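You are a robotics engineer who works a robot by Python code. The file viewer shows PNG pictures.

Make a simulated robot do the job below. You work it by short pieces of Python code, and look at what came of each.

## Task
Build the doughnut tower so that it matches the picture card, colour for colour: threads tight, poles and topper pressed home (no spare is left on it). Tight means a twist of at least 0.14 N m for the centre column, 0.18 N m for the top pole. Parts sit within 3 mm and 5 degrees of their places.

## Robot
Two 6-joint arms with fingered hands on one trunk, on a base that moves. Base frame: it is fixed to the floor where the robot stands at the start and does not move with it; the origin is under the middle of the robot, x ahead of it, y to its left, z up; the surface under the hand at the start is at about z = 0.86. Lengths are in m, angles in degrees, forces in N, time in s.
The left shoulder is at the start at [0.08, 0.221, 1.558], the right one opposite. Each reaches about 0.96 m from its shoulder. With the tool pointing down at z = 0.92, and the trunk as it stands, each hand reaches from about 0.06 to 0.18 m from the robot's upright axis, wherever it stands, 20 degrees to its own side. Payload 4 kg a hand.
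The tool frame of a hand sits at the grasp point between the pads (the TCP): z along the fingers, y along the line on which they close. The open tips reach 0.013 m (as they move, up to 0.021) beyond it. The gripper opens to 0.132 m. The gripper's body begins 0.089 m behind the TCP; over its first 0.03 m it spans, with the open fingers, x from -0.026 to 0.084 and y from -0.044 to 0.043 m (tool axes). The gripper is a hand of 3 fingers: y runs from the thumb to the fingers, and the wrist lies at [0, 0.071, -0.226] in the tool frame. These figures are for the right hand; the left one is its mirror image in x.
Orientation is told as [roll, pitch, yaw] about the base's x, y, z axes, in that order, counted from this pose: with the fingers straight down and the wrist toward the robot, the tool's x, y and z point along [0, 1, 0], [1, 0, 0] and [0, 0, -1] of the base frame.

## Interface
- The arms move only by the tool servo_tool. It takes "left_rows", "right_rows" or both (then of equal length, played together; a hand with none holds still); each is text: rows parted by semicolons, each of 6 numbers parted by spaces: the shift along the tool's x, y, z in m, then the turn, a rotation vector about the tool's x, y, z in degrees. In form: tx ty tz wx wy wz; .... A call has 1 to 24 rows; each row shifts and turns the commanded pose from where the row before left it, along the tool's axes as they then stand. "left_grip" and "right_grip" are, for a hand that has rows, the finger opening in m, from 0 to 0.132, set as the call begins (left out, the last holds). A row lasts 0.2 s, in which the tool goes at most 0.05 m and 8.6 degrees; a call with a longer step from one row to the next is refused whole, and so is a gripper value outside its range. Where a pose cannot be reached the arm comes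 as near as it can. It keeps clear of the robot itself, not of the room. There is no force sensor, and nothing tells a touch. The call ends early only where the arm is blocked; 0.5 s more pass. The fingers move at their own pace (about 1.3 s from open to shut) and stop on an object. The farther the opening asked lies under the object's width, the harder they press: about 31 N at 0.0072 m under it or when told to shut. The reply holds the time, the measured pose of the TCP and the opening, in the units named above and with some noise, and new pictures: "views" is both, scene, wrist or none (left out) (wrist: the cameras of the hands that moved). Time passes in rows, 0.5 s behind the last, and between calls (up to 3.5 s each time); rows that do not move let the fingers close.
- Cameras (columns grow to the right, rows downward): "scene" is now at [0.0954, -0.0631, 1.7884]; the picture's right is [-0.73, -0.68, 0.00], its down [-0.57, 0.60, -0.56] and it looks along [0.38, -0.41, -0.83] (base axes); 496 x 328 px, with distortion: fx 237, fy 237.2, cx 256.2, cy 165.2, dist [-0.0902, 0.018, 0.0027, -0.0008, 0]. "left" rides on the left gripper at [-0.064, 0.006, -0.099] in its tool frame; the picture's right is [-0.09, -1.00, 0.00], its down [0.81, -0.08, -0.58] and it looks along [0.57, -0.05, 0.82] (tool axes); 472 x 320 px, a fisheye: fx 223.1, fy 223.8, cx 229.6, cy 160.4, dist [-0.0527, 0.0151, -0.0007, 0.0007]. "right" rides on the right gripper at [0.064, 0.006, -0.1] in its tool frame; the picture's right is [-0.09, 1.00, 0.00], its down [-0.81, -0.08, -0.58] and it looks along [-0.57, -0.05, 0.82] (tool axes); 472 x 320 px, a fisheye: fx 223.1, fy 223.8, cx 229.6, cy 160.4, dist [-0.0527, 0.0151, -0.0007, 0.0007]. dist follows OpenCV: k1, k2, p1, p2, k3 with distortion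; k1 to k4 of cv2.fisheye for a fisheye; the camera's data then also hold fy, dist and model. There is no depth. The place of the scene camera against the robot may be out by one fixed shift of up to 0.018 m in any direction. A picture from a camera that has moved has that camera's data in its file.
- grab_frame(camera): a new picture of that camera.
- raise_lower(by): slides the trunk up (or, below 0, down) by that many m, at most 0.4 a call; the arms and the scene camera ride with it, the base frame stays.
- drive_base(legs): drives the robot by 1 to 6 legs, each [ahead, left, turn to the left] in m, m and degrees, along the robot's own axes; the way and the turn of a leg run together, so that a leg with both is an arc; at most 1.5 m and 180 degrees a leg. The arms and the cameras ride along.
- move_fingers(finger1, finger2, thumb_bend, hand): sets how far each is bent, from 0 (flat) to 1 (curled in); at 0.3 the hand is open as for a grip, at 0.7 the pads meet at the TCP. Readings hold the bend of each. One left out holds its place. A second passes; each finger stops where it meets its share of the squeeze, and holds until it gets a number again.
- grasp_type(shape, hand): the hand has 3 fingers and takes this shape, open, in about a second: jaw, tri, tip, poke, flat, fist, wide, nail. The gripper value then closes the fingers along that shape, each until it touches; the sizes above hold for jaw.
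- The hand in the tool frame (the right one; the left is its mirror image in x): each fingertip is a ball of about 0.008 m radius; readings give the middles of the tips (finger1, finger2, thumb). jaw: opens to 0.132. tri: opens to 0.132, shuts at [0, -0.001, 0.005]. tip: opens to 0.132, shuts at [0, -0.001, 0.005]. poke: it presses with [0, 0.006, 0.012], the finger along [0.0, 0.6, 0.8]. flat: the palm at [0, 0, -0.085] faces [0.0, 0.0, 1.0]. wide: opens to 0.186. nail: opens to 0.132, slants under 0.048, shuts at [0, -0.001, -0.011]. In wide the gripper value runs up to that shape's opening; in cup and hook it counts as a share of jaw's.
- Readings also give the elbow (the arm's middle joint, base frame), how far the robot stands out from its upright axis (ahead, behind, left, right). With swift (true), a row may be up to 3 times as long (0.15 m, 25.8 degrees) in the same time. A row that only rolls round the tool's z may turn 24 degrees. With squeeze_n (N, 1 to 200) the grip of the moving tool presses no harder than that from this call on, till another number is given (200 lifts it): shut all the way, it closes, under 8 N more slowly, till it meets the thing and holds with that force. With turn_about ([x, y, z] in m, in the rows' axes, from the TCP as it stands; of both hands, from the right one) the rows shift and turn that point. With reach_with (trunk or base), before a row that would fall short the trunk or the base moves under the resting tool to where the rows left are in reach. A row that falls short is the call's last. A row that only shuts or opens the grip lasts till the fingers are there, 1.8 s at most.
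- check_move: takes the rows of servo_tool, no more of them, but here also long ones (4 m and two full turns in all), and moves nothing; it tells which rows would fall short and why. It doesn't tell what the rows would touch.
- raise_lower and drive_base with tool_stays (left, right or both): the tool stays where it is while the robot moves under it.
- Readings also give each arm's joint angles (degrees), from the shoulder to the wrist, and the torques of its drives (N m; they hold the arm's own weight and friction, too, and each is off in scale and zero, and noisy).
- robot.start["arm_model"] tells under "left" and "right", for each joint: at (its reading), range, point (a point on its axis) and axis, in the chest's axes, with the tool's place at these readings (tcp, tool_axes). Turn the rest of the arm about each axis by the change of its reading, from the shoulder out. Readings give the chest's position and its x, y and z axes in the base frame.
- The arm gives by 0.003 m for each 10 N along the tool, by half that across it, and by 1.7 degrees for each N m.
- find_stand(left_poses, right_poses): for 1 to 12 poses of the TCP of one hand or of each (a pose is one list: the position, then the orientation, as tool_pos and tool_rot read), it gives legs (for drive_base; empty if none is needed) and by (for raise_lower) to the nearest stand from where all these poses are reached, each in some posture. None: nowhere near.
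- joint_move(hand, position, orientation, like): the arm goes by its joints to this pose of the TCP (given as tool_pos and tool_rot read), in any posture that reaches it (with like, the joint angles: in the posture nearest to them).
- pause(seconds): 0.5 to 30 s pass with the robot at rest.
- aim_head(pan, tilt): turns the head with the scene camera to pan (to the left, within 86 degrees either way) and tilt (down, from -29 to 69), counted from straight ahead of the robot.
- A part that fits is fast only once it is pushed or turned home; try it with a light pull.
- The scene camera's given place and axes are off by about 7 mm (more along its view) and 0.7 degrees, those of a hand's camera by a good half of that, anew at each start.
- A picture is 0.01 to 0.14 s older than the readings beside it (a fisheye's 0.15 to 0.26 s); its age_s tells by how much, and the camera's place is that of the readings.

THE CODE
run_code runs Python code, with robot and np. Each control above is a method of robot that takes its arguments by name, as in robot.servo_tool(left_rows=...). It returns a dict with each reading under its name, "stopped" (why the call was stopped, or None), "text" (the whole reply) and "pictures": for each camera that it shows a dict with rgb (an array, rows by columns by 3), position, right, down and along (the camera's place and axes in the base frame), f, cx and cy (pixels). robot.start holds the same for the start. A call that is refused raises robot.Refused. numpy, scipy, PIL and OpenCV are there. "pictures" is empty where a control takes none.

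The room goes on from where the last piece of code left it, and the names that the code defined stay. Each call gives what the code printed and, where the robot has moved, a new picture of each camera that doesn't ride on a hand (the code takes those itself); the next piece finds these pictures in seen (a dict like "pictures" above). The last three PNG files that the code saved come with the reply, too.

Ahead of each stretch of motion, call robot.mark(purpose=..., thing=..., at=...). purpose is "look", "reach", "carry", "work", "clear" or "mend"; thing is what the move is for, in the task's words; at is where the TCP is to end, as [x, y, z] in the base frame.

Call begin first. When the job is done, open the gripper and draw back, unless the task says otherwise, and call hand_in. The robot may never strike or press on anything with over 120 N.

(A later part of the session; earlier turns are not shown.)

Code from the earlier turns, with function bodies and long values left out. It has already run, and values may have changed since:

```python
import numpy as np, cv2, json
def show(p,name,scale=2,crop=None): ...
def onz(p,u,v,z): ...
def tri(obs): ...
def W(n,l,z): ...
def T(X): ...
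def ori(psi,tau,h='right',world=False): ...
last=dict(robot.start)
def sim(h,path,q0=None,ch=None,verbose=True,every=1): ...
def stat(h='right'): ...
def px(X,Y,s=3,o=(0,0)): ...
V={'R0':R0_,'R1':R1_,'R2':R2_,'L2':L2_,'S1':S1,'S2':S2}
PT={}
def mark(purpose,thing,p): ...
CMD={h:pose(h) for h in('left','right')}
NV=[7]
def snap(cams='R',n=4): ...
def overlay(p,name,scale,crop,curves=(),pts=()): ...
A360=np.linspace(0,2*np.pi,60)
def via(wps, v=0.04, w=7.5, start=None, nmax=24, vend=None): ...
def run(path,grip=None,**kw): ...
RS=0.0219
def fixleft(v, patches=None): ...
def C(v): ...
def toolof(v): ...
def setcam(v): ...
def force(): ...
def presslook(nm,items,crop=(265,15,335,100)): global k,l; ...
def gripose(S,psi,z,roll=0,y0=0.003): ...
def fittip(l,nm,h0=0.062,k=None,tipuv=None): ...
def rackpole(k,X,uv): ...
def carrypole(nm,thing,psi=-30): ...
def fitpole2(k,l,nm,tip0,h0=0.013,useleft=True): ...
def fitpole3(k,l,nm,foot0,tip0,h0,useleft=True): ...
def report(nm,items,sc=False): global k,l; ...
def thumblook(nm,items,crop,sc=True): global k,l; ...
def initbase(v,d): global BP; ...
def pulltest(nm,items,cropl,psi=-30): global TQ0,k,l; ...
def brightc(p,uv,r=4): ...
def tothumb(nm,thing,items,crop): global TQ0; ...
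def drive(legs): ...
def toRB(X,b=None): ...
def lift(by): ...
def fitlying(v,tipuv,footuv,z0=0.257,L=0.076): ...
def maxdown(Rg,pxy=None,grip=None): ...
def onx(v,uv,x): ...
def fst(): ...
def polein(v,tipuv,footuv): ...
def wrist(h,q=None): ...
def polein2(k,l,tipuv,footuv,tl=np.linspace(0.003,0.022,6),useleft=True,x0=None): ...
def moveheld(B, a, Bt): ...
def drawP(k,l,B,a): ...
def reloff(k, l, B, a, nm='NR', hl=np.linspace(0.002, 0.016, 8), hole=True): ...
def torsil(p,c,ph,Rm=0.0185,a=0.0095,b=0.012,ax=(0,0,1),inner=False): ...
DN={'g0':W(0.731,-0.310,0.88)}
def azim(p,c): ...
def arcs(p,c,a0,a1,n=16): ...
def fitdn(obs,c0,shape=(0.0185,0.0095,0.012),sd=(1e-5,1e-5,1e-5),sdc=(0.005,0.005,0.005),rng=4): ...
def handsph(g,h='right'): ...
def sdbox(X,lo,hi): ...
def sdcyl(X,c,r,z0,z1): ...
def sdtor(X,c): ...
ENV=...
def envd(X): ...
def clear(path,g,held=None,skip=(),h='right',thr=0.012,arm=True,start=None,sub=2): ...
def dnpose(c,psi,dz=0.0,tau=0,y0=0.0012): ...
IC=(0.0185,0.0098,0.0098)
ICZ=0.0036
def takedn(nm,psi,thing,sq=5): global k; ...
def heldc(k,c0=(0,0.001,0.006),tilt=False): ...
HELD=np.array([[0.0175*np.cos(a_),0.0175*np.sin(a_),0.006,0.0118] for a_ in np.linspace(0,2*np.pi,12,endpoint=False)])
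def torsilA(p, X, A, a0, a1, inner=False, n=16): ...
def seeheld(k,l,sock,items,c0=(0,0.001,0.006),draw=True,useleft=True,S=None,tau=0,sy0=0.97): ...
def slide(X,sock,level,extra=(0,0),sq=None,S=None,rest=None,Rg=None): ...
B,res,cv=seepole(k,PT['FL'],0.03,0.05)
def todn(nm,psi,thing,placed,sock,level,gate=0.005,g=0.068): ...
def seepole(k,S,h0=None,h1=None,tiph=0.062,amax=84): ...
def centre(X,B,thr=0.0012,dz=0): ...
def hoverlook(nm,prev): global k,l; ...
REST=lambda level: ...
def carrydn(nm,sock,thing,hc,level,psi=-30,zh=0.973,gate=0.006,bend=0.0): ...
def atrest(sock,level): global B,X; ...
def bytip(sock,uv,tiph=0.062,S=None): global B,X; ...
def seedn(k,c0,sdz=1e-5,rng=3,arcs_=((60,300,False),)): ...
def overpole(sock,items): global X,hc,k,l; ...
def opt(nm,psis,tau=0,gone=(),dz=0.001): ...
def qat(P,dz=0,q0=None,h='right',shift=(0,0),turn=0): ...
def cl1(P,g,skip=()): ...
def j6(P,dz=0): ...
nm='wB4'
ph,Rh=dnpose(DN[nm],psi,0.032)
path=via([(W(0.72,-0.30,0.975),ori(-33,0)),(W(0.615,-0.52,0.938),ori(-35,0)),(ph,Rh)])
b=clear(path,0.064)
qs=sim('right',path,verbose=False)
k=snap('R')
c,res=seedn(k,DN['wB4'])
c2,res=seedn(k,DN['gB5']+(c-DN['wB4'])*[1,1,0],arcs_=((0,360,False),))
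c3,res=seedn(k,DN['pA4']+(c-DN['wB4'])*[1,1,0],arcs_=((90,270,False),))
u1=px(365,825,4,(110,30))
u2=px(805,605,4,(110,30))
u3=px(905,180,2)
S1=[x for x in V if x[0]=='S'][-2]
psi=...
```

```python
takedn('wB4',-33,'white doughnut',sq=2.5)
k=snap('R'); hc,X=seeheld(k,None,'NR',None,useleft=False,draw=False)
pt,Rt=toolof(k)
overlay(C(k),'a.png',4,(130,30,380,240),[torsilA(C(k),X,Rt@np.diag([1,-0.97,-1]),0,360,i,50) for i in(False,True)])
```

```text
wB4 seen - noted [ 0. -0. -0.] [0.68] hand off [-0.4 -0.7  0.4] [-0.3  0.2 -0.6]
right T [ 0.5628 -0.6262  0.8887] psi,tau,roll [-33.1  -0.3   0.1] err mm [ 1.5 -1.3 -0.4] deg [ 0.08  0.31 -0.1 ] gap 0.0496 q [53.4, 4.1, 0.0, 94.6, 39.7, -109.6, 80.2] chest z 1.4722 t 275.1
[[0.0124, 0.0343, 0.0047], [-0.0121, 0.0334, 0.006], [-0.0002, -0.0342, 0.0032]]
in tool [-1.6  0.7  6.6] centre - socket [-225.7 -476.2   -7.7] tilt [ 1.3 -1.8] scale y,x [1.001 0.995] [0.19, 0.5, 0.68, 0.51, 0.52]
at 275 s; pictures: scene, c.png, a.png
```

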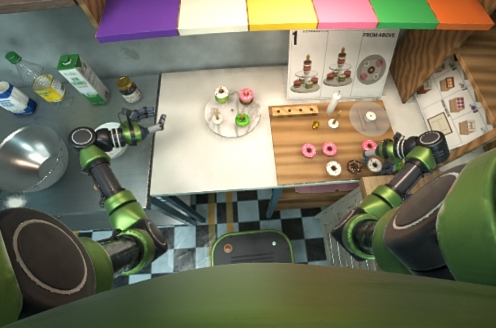

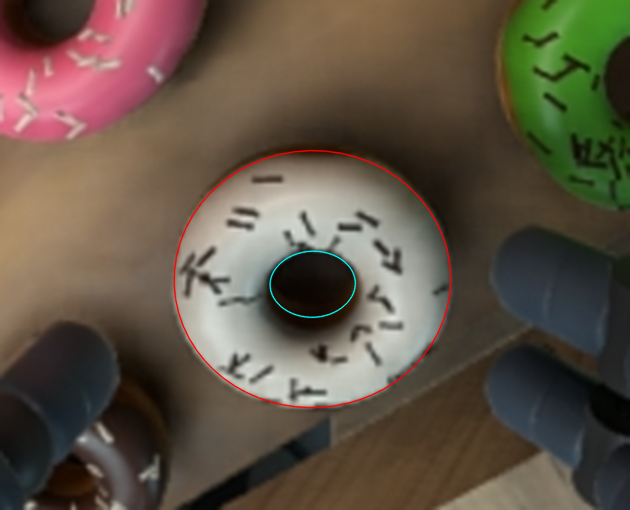

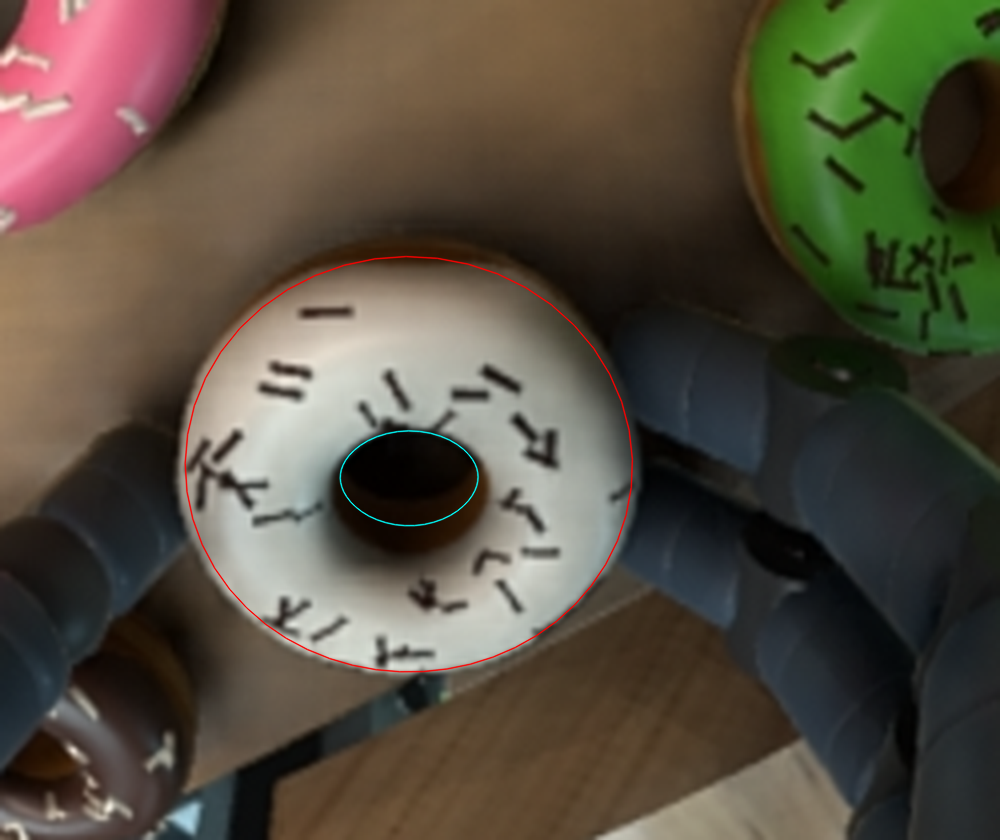

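```python
def carry2(nm,sock,thing,hc,level,mids,psi=-30,zh=0.973,gate=0.003):
    p,R=CMD['right']; Rg=ori(psi,0); ph=PT[sock]-Rg@hc; ph[2]=zh
    e=(ph-mids[-1][0])*[1,1,0]; e/=np.linalg.norm(e)
    path=via(list(mids)+[(np.r_[(ph-e*0.025)[:2],0.981],Rg),(ph,Rg)])
    b=clear(path,0.05,held=HELD,skip=(nm,'tray'))
    qs=sim('right',path,verbose=False); print(np.round([q[5] for q in qs]))
    assert min(v[0] for n_,v in b.items() if n_!='pole'+sock)>gate and min(q[5] for q in qs)>-114.5
    mark('carry',thing,np.r_[ph[:2],REST(level)+0.006])
    DN.pop(nm); run(path); stat()
p,R=CMD['right']
carry2('wB4','NR','white doughnut',hc,1,[(p+W(0.005,0.004,0.032),ori(-35,0)),(W(0.61,-0.52,0.945),ori(-37,0)),(W(0.72,-0.29,0.979),ori(-33,0))])
overpole('NR',[('NL',RS,-90,0)])
```

```text
rows 18 near: poleNR 6mm(17,held), counter 11mm(0,finger) q_end [-17.  20.  88.  27. -77. 138.]
[-111. -112. -110. -107. -105. -102. -100.  -97.  -95.  -93.  -91.  -89.  -87.  -85.  -83.  -81.  -79.  -77.]
right T [ 0.7872 -0.1526  0.9728] psi,tau,roll [-30.3   0.2   0.2] err mm [-0.7 -2.1 -0.2] deg [-0.27 -0.07 -0.3 ] gap 0.0488 q [-16.9, 18.9, 0.0, 89.4, 26.2, -77.8, 138.9] chest z 1.472 t 279.8
R141 view corr mm [-1.6 -0.8 -0.3] [-0.02  0.04 -0.  ] [0.25]
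in tool [-2.   0.5  7.7] centre - socket [-1.6 -2.5 75.9] tilt [ 2.7 -0.6] scale y,x [0.974 0.993] [0.64, 0.99, 0.75, 0.54, 0.81]
hc [-1.5  0.6  6.6] offset [-1.2 -2.8 77. ]
at 280 s; pictures: scene, a.png, b.png, c.png
```

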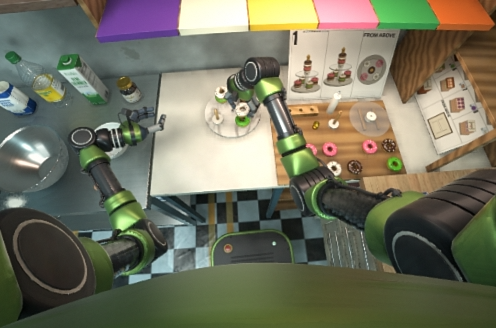

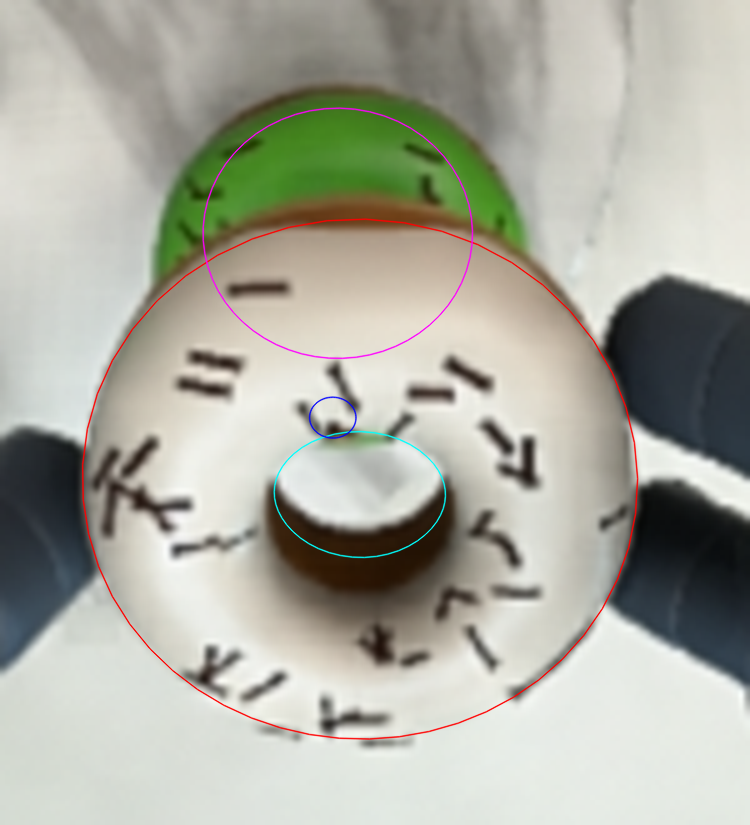

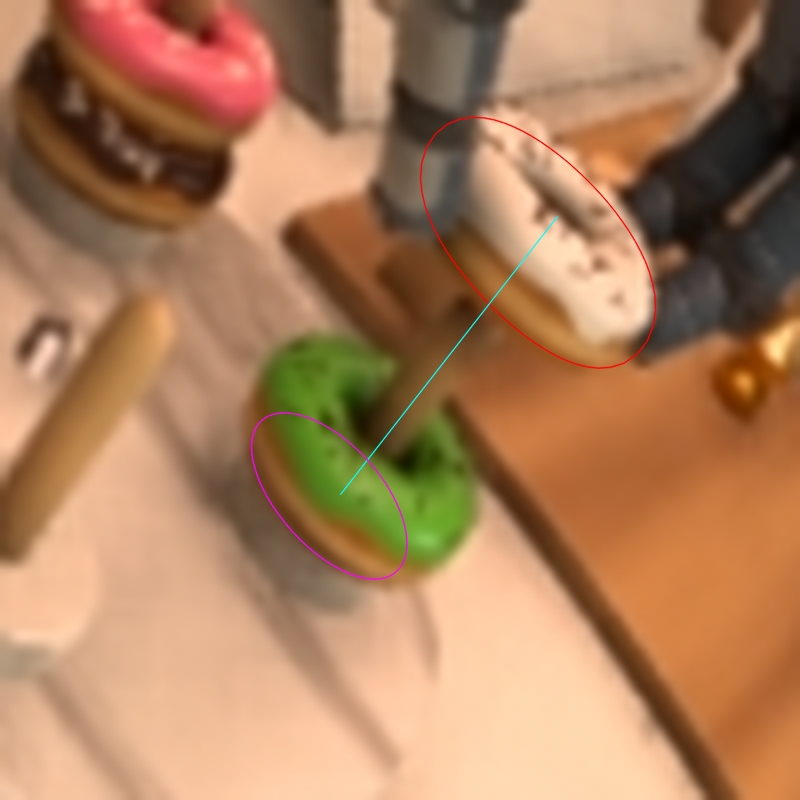

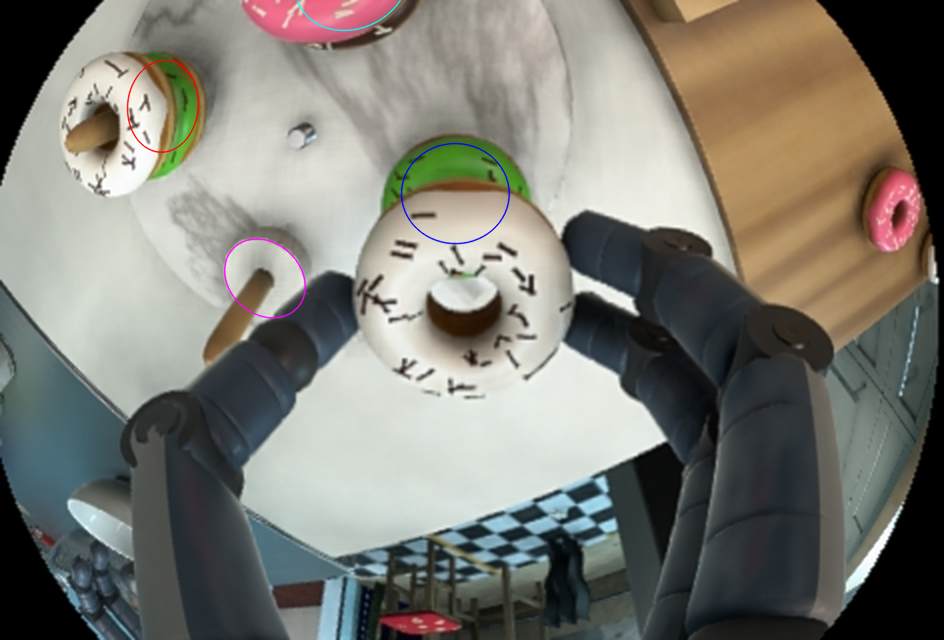

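```python
slide(X,'NR',1,extra=(-0.0003,-0.0014),rest=REST(1)+0.001)
k,l=snap('RL'); fixleft(l); atrest('NR',1)
```

```text
right T [ 0.7888 -0.1504  0.9336] psi,tau,roll [-30.3   0.1   0.3] err mm [ 0.  -1.4  0.1] deg [-0.31  0.06 -0.3 ] gap 0.0488 q [-16.9, 18.3, 0.0, 83.5, 26.9, -72.0, 136.0] chest z 1.472 t 281.3
[[0.012, 0.0315, 0.005], [-0.0124, 0.0319, 0.005], [-0.0004, -0.034, 0.0042]]
pole [ 0.5 -0.9  0. ] [0.92] doughnut - pole [ 2.   1.4 36.4] in tool [  1.   -2.1 -36.4]
at 281 s; pictures: scene, a.png, b.png
```

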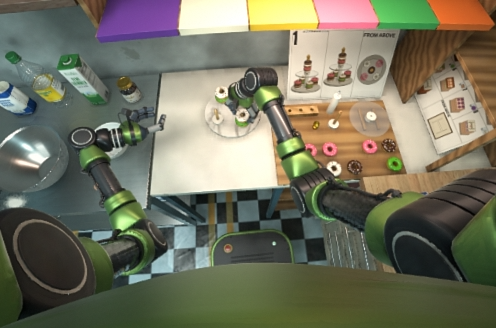

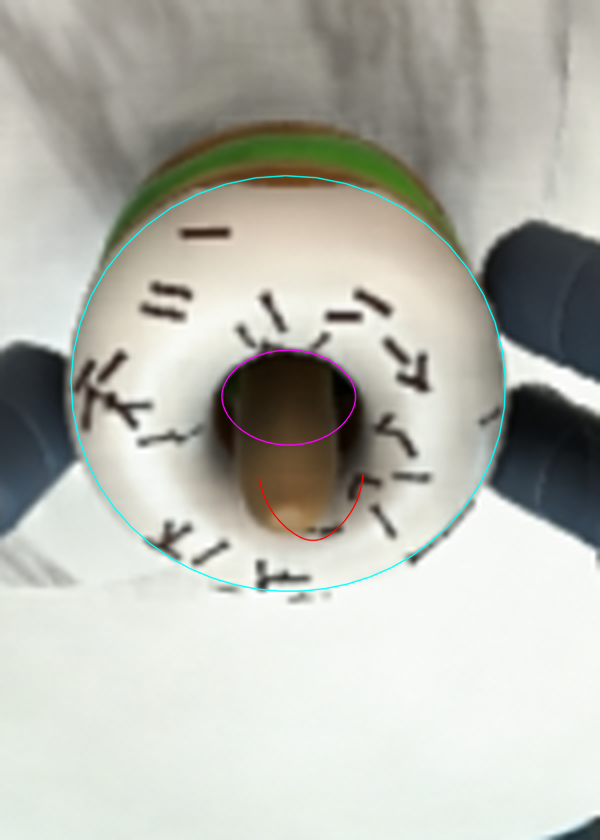

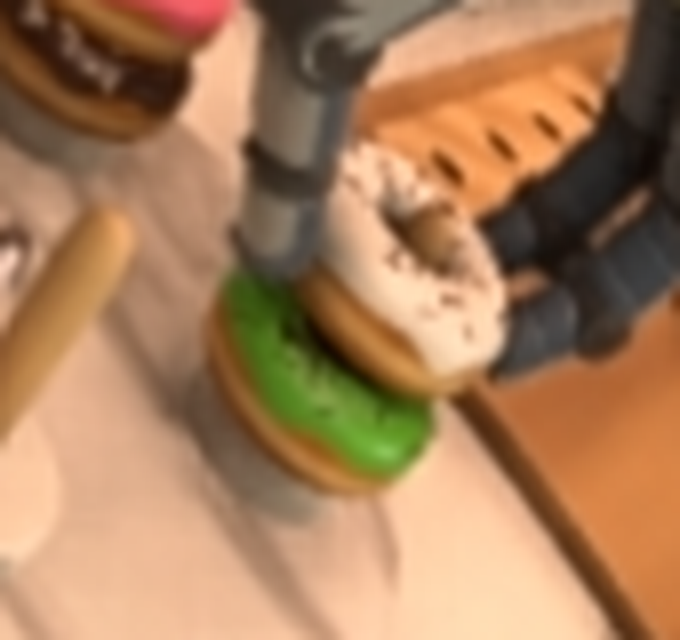

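```python
bytip('NR',px(287,516,4,(160,50)))
print(REST(1))
```

```text
pole [2.9 0.7 0. ] doughnut - pole [-0.5 -0.1 36.4] in tool [ -0.2   0.5 -36.4]
0.9255
at 281 s; pictures: none, as the robot has not moved
```

```python
def todn2(nm,psi,thing,placed,sock,level,mids,gate=0.005,g=0.066,tau=0,dzh=0.032):
    DN[placed]=PT[sock]+[0,0,0.0125+0.0245*level]
    p,R=CMD['right']; ph,Rh=dnpose(DN[nm],psi,dzh,tau); e=(mids[0][0]-p)*[1,1,0]; e/=np.linalg.norm(e)
    path=[(p+[0,0,0.001],R)]+via([(np.r_[(p+e*0.003)[:2],0.962],R),(np.r_[(p+e*0.035)[:2],0.982],R)]+list(mids)+[(ph,Rh)])
    b=clear(path,g,skip=(placed,)); qs=sim('right',path,verbose=False); print(np.round([q[5] for q in qs]))
    assert min(v[0] for v in b.values())>gate and min(q[5] for q in qs)>-114.5
    mark('reach',thing,dnpose(DN[nm],psi,0.001,tau)[0])
    run(path,g,squeeze_n=8); stat()
todn2('cB3',-28,'chocolate doughnut','NR1','NR',1,[(W(0.68,-0.34,0.962),ori(-31,0))])
hoverlook('cB3',['NR0','NR1'])
```

```text
rows 17 near: poleNR 12mm(4,finger) q_end [  45.   -3.  108.   42. -112.   87.]
[ -72.  -74.  -77.  -80.  -82.  -84.  -86.  -88.  -90.  -92.  -95.  -98. -102. -106. -109. -111. -112.]
right T [ 0.5613 -0.548   0.9185] psi,tau,roll [-28.1  -0.1  -0.1] err mm [-0.3 -1.1 -1.5] deg [ 0.14  0.04 -0.1 ] gap 0.0654 q [45.7, -3.6, 0.0, 108.3, 41.8, -112.4, 86.7] chest z 1.4709 t 285.3
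at 285 s; pictures: scene, a.png, b.png
```

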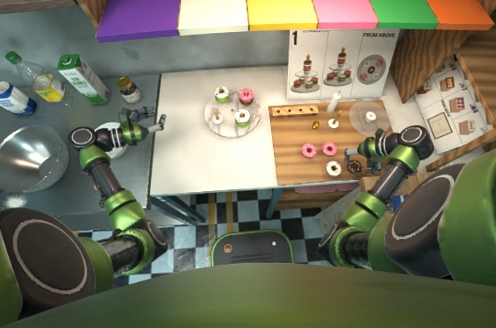

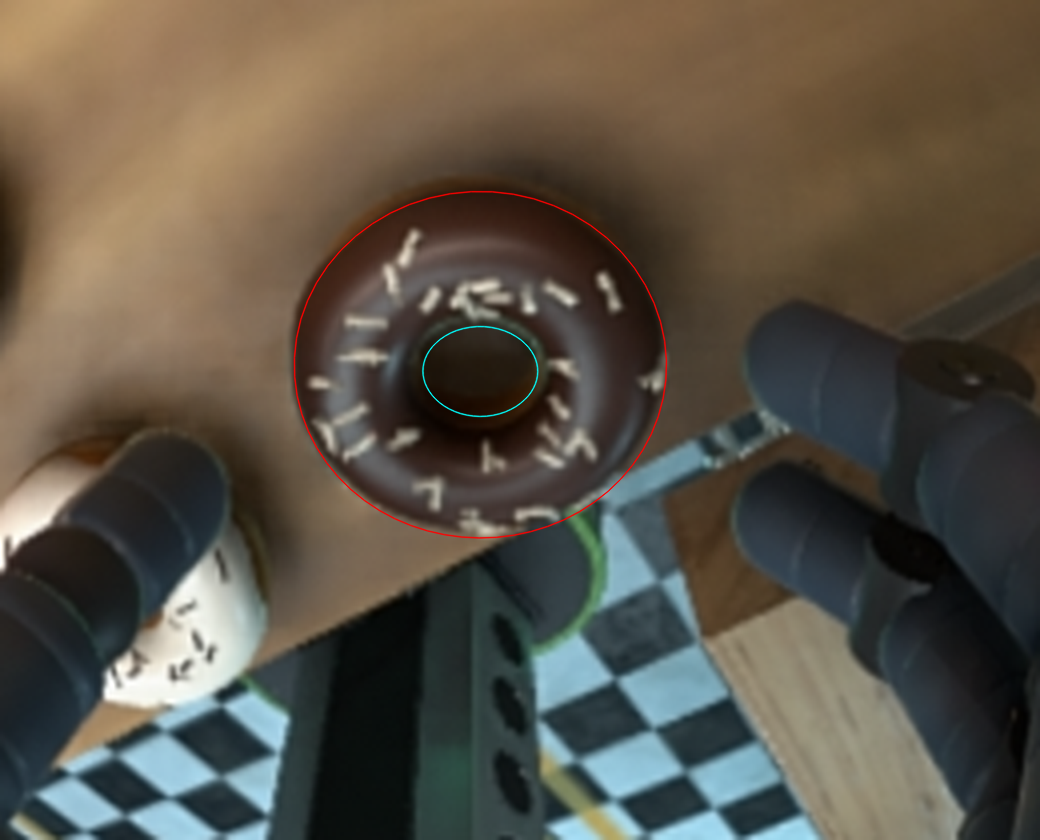

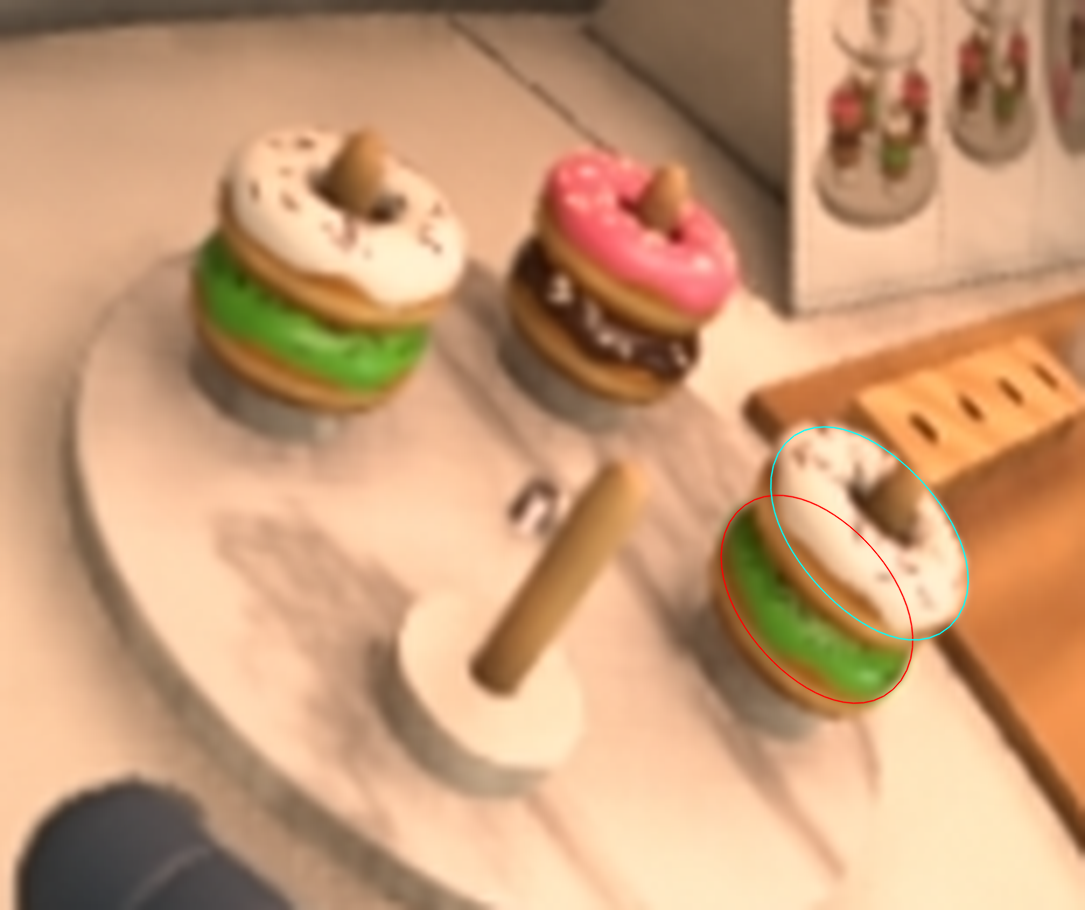

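```python
print([(a,round(float(b)*1000,1)) for a,b in cl1(dnpose(DN['cB3'],-28,0.001),0.0654,('tray','table'))[:4]])
takedn('cB3',-28,'chocolate doughnut',sq=2.5)
k=snap('R'); hc,X=seeheld(k,None,'NL',None,useleft=False,draw=False)
pt,Rt=toolof(k)
overlay(C(k),'a.png',4,(130,30,380,240),[torsilA(C(k),X,Rt@np.diag([1,-0.97,-1]),0,360,i,50) for i in(False,True)])
# where is the NL pole's tip, from the earlier views
print(T(PT['NL']))
```

```text
[('cB3', 3.4), ('wB2', 4.8), ('counter', 8.9), ('pA2', 28.9)]
cB3 seen - noted [ 1.4 -0.5  0.2] [0.64] hand off [ 0.6 -2.3 -0.2] [-0.3 -1.1 -1.5]
right T [ 0.5613 -0.5462  0.8877] psi,tau,roll [-27.9  -0.2  -0.2] err mm [-1.  -1.  -1.7] deg [0.27 0.08 0.1 ] gap 0.0498 q [45.5, -4.1, 0.0, 103.6, 40.5, -108.3, 83.0] chest z 1.4709 t 288.3
[[0.0123, 0.0338, 0.0064], [-0.0117, 0.0323, 0.0045], [-0.0001, -0.0354, 0.003]]
in tool [0.9 1.1 6.5] centre - socket [-247.3 -495.    -8. ] tilt [ 9.7 -5.5] scale y,x [0.985 0.996] [0.79, 0.71, 0.86, 0.86, 1.04]
[ 0.8088 -0.0529  0.889 ]
at 288 s; pictures: scene, c.png, a.png
```

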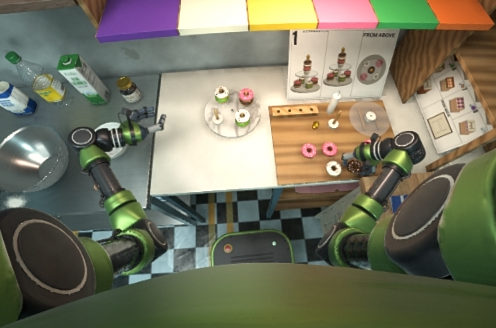

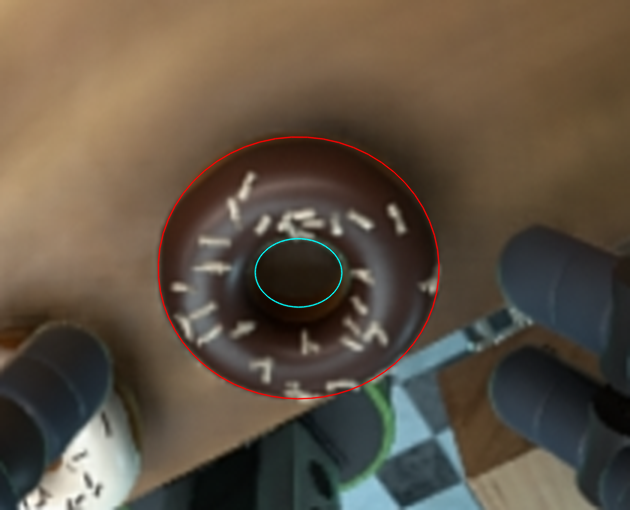

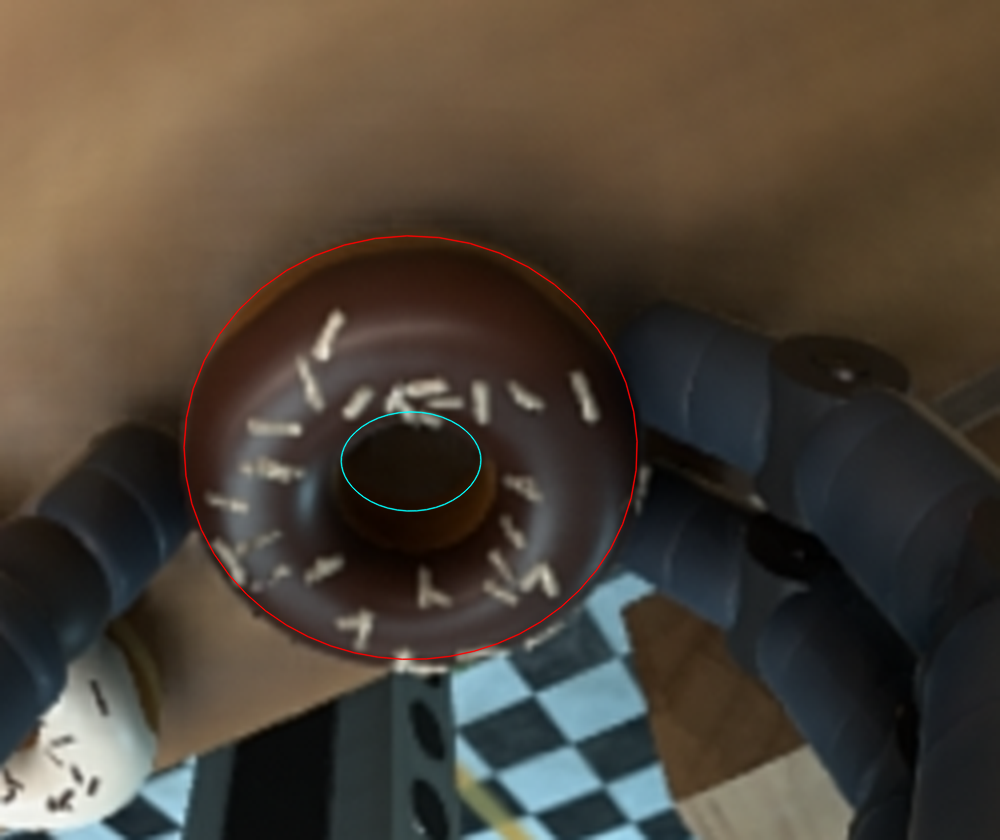

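```python
hc=np.array([-0.0005,0.0012,0.0063])
p,R=CMD['right']
carry2('cB3','NL','chocolate doughnut',hc,0,[(p+W(0.005,0.004,0.032),ori(-30,0)),(W(0.61,-0.44,0.947),ori(-32,0)),(W(0.72,-0.21,0.979),ori(-31,0))])
overpole('NL',[('NL',RS,-80,80)])
```

```text
rows 19 near: poleNL 6mm(18,held), wB2 11mm(0,finger), poleNR 11mm(14,held) q_end [-26.  29.  73.  23. -69. 144.]
[-109. -110. -108. -105. -101.  -99.  -96.  -94.  -91.  -89.  -87.  -85.  -83.  -81.  -78.  -76.  -73.  -71.  -69.]
right T [ 0.8106 -0.0532  0.9722] psi,tau,roll [-30.5  -0.1  -0.2] err mm [ 0.8 -1.1 -0.8] deg [ 0.22 -0.01 -0.5 ] gap 0.0489 q [-25.9, 28.0, 0.0, 75.0, 22.4, -69.2, 145.0] chest z 1.4708 t 293.3
R145 view corr mm [-1.7 -1.7 -0. ] [-0.01  0.03  0.01] [0.88]
in tool [1.1 1.  4.2] centre - socket [ 0.5 -2.3 77.3] tilt [1.  0.7] scale y,x [0.929 1.013] [0.38, 0.24, 0.37, 1.07, 0.79]
hc [-0.3  1.   6.3] offset [-0.8 -1.6 75.3]
at 293 s; pictures: scene, a.png, b.png, c.png
```

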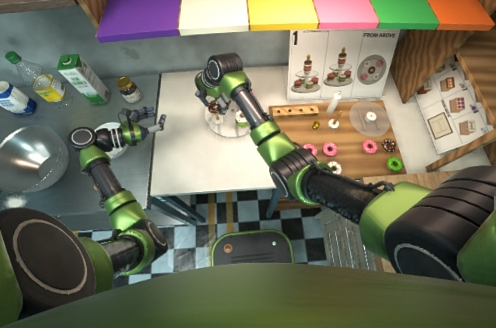

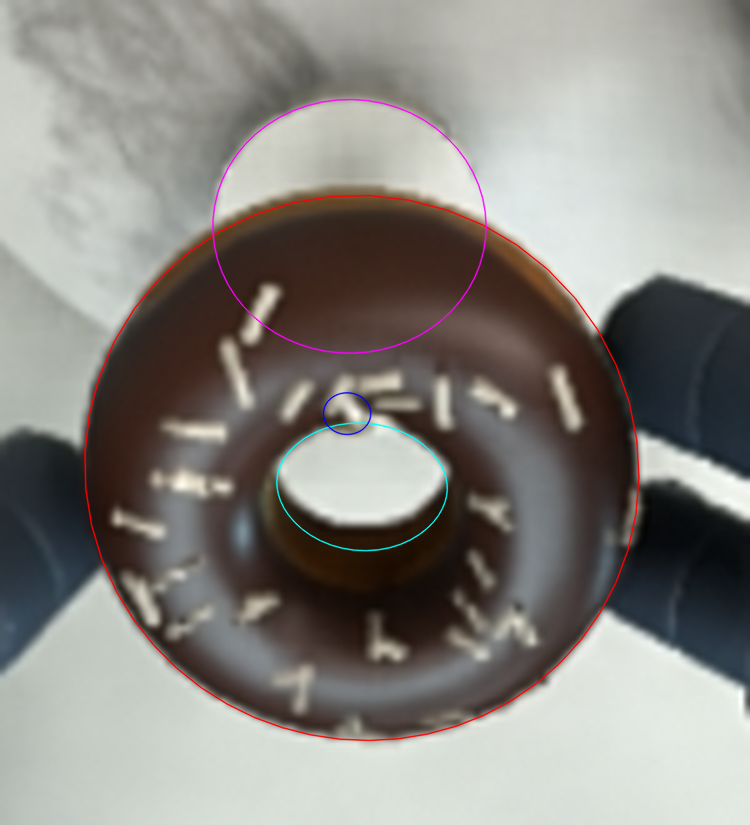

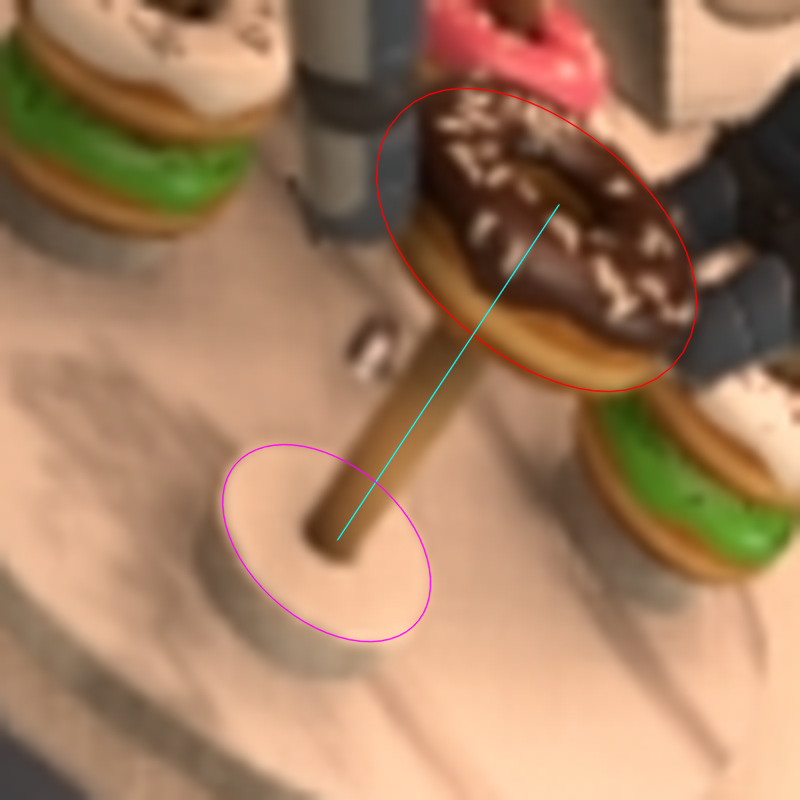

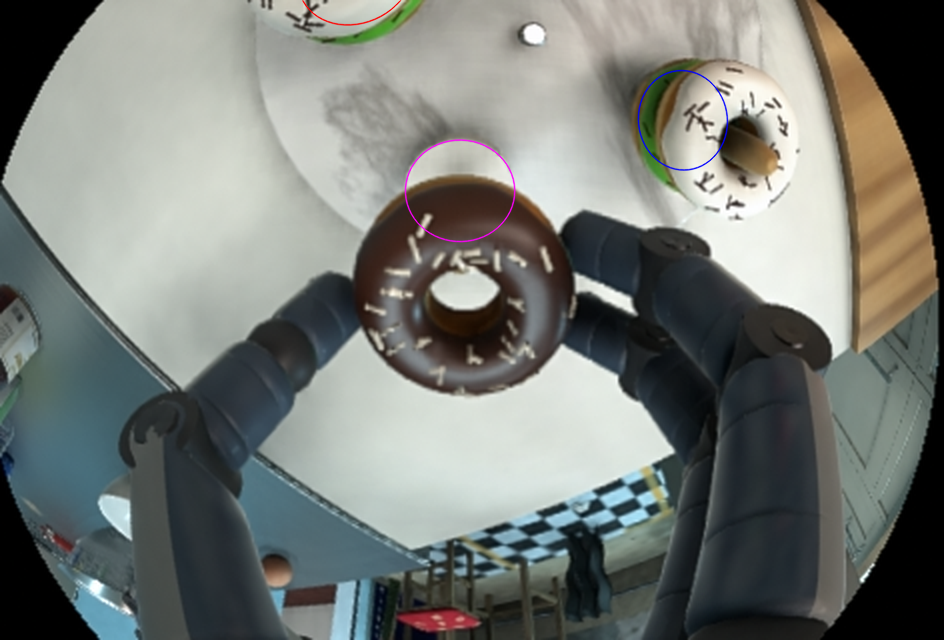

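```python
slide(X,'NL',0,extra=(-0.0003,-0.0008),rest=REST(0)+0.001)
k,l=snap('RL'); fixleft(l); atrest('NL',0)
```

```text
right T [ 0.8112 -0.0528  0.9116] psi,tau,roll [-30.5  -0.1  -0.1] err mm [ 0.9 -1.5  0.6] deg [ 0.14  0.04 -0.5 ] gap 0.0489 q [-25.8, 27.8, 0.0, 65.1, 24.3, -60.1, 140.6] chest z 1.4708 t 295.0
[[0.0125, 0.0324, 0.0054], [-0.0117, 0.0305, 0.0051], [0.0004, -0.0333, 0.0045]]
pole [0.8 0.3 0. ] [0.4, 0.73, 0.41] doughnut - pole [ 0.1 -0.8 14.6] in tool [  0.5   0.6 -14.6]
at 295 s; pictures: scene, a.png, b.png
```

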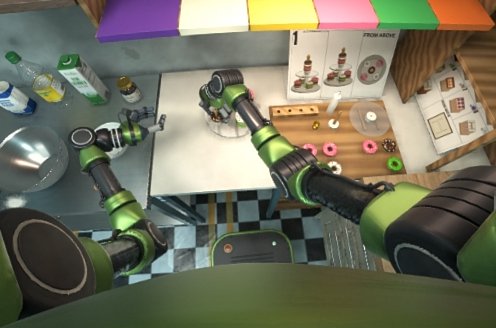

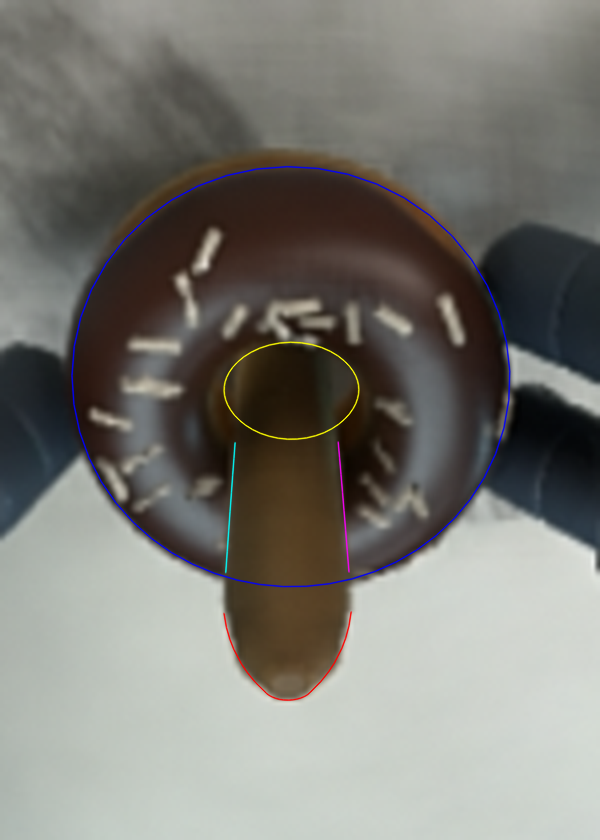

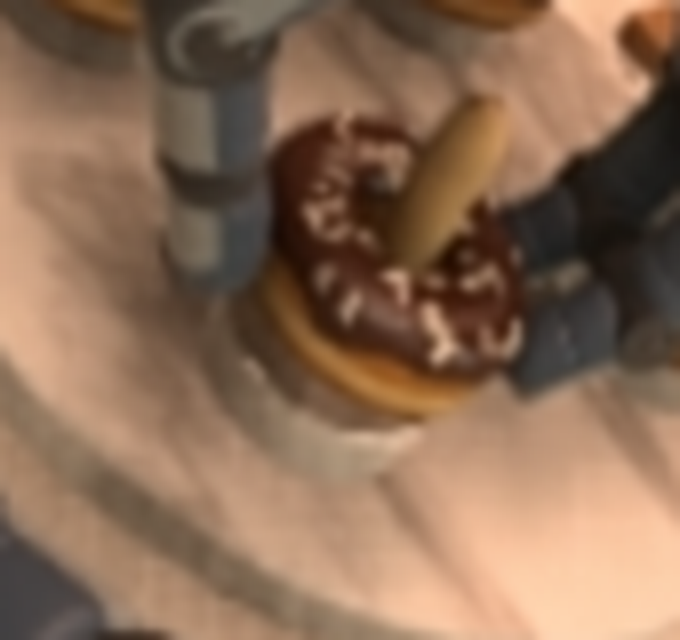

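```python
centre(X,B,dz=0.002)
DN['pA1']=W(0.641,-0.388,0.883)
todn2('pA1',-45,'pink doughnut','NL0','NL',0,[(W(0.70,-0.235,0.975),ori(-38,0))],g=0.068)
hoverlook('pA1',['NL0'])
```

```text
rows 15 near: NR1 9mm(0,finger) q_end [ 14.  -8. 113.  34. -83. 124.]
[-59. -63. -68. -72. -74. -77. -78. -80. -81. -82. -83. -83. -83. -83. -83.]
right T [ 0.6418 -0.3888  0.9192] psi,tau,roll [-45.3  -0.1   0.2] err mm [-0.1 -1.6 -0.8] deg [-0.07  0.21 -0.3 ] gap 0.0664 q [14.6, -8.5, 0.0, 113.2, 33.8, -82.8, 123.5] chest z 1.4709 t 299.4
at 299 s; pictures: scene, a.png, b.png
```

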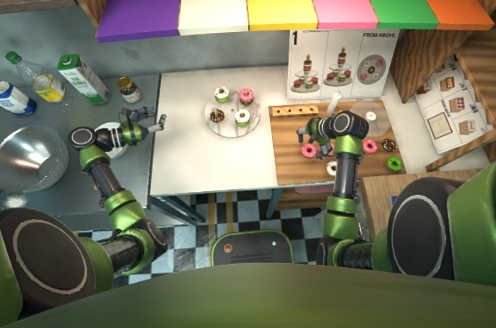

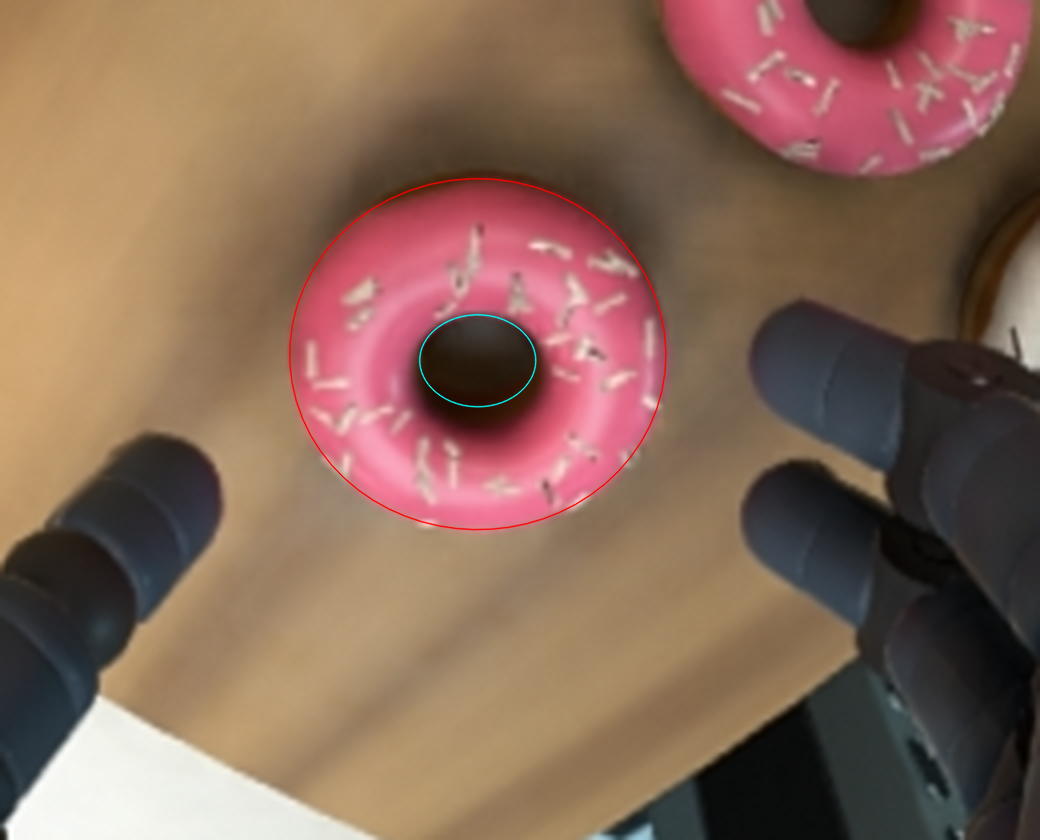

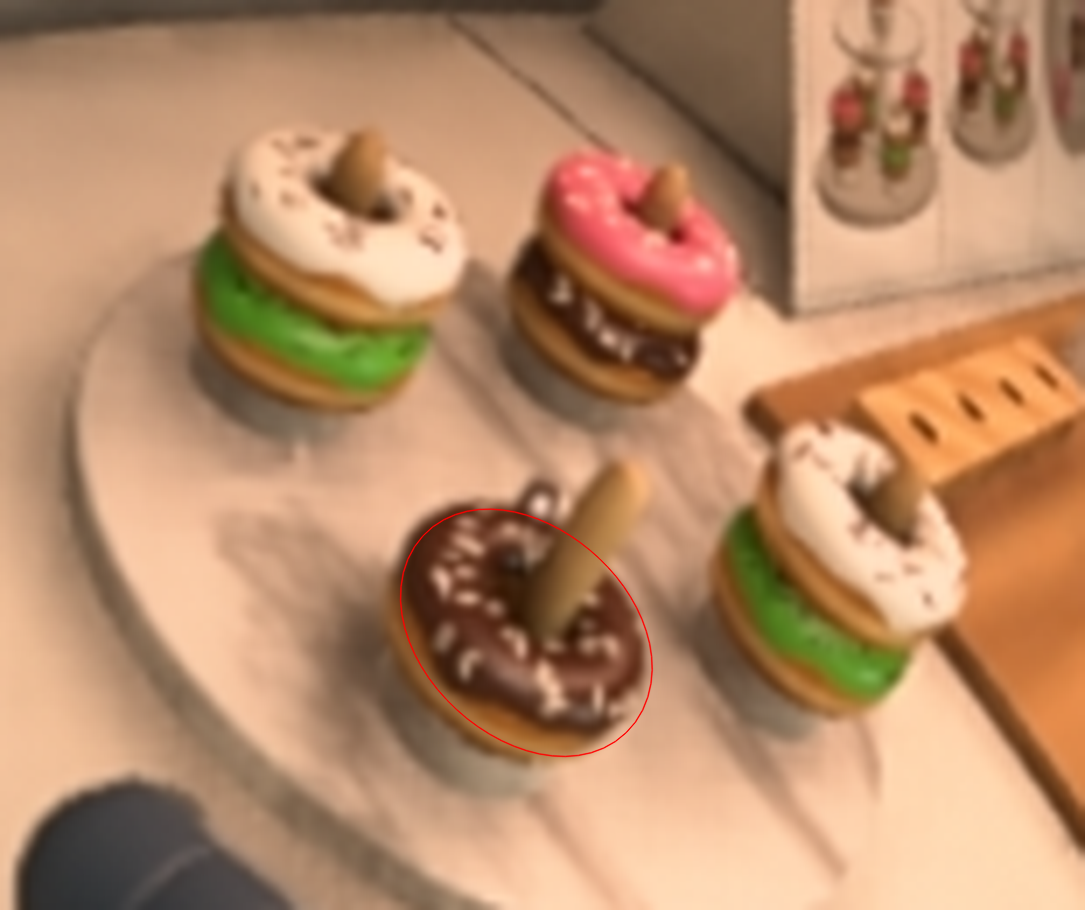

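```python
KPA1=k
takedn('pA1',-45,'pink doughnut',sq=2.5)
assert 0.045<last['right_finger_gap']<0.056
k=snap('R'); hc,X=seeheld(k,None,'NL',None,useleft=False,draw=False)
assert np.linalg.norm(hc-[0,0.001,0.006])<0.003
p,R=CMD['right']
carry2('pA1','NL','pink doughnut',hc,1,[(p+W(0.004,0.009,0.036),ori(-44,0)),(W(0.715,-0.215,0.979),ori(-37,0))])
overpole('NL',None)
```

```text
pA1 seen - noted [-0.5  0.9 -0.5] [0.63] hand off [-1.7 -0.9 -0.8] [-0.1 -1.6 -0.8]
right T [ 0.6433 -0.386   0.8888] psi,tau,roll [-45.4  -0.1   0.2] err mm [ 0.4 -0.7 -0.6] deg [-0.07  0.21 -0.4 ] gap 0.0505 q [14.2, -8.9, 0.0, 108.6, 34.1, -78.4, 120.9] chest z 1.4709 t 302.1
[[0.0124, 0.0335, 0.0048], [-0.012, 0.0319, 0.0048], [-0.0007, -0.0342, 0.0042]]
in tool [ 0.9 -0.2  6.5] centre - socket [-165.  -334.7   -8.7] tilt [ 0.9 -1. ] scale y,x [1.    0.996] [0.51, 0.38, 0.54, 0.81, 0.24]
rows 14 near: poleNL 7mm(13,held) q_end [-26.  29.  74.  23. -69. 145.]
[-81. -84. -84. -84. -84. -83. -82. -81. -79. -77. -75. -73. -71. -69.]
right T [ 0.8101 -0.0558  0.9721] psi,tau,roll [-30.3   0.1   0.4] err mm [ 2.1 -3.1 -0.9] deg [-0.4   0.11 -0.3 ] gap 0.0476 q [-25.8, 27.9, 0.0, 75.4, 22.0, -69.9, 144.9] chest z 1.4717 t 305.4
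in tool [0.5 0.4 7.2] centre - socket [ 1.3 -2.9 74.8] tilt [-0.1 -0.5] scale y,x [0.951 0.994] [0.36, 0.34, 0.34, 0.36, 0.99]
hc [0.9 0.1 6.5] offset [ 1.8 -2.9 75.6]
at 305 s; pictures: scene, a.png, b.png, c.png
```

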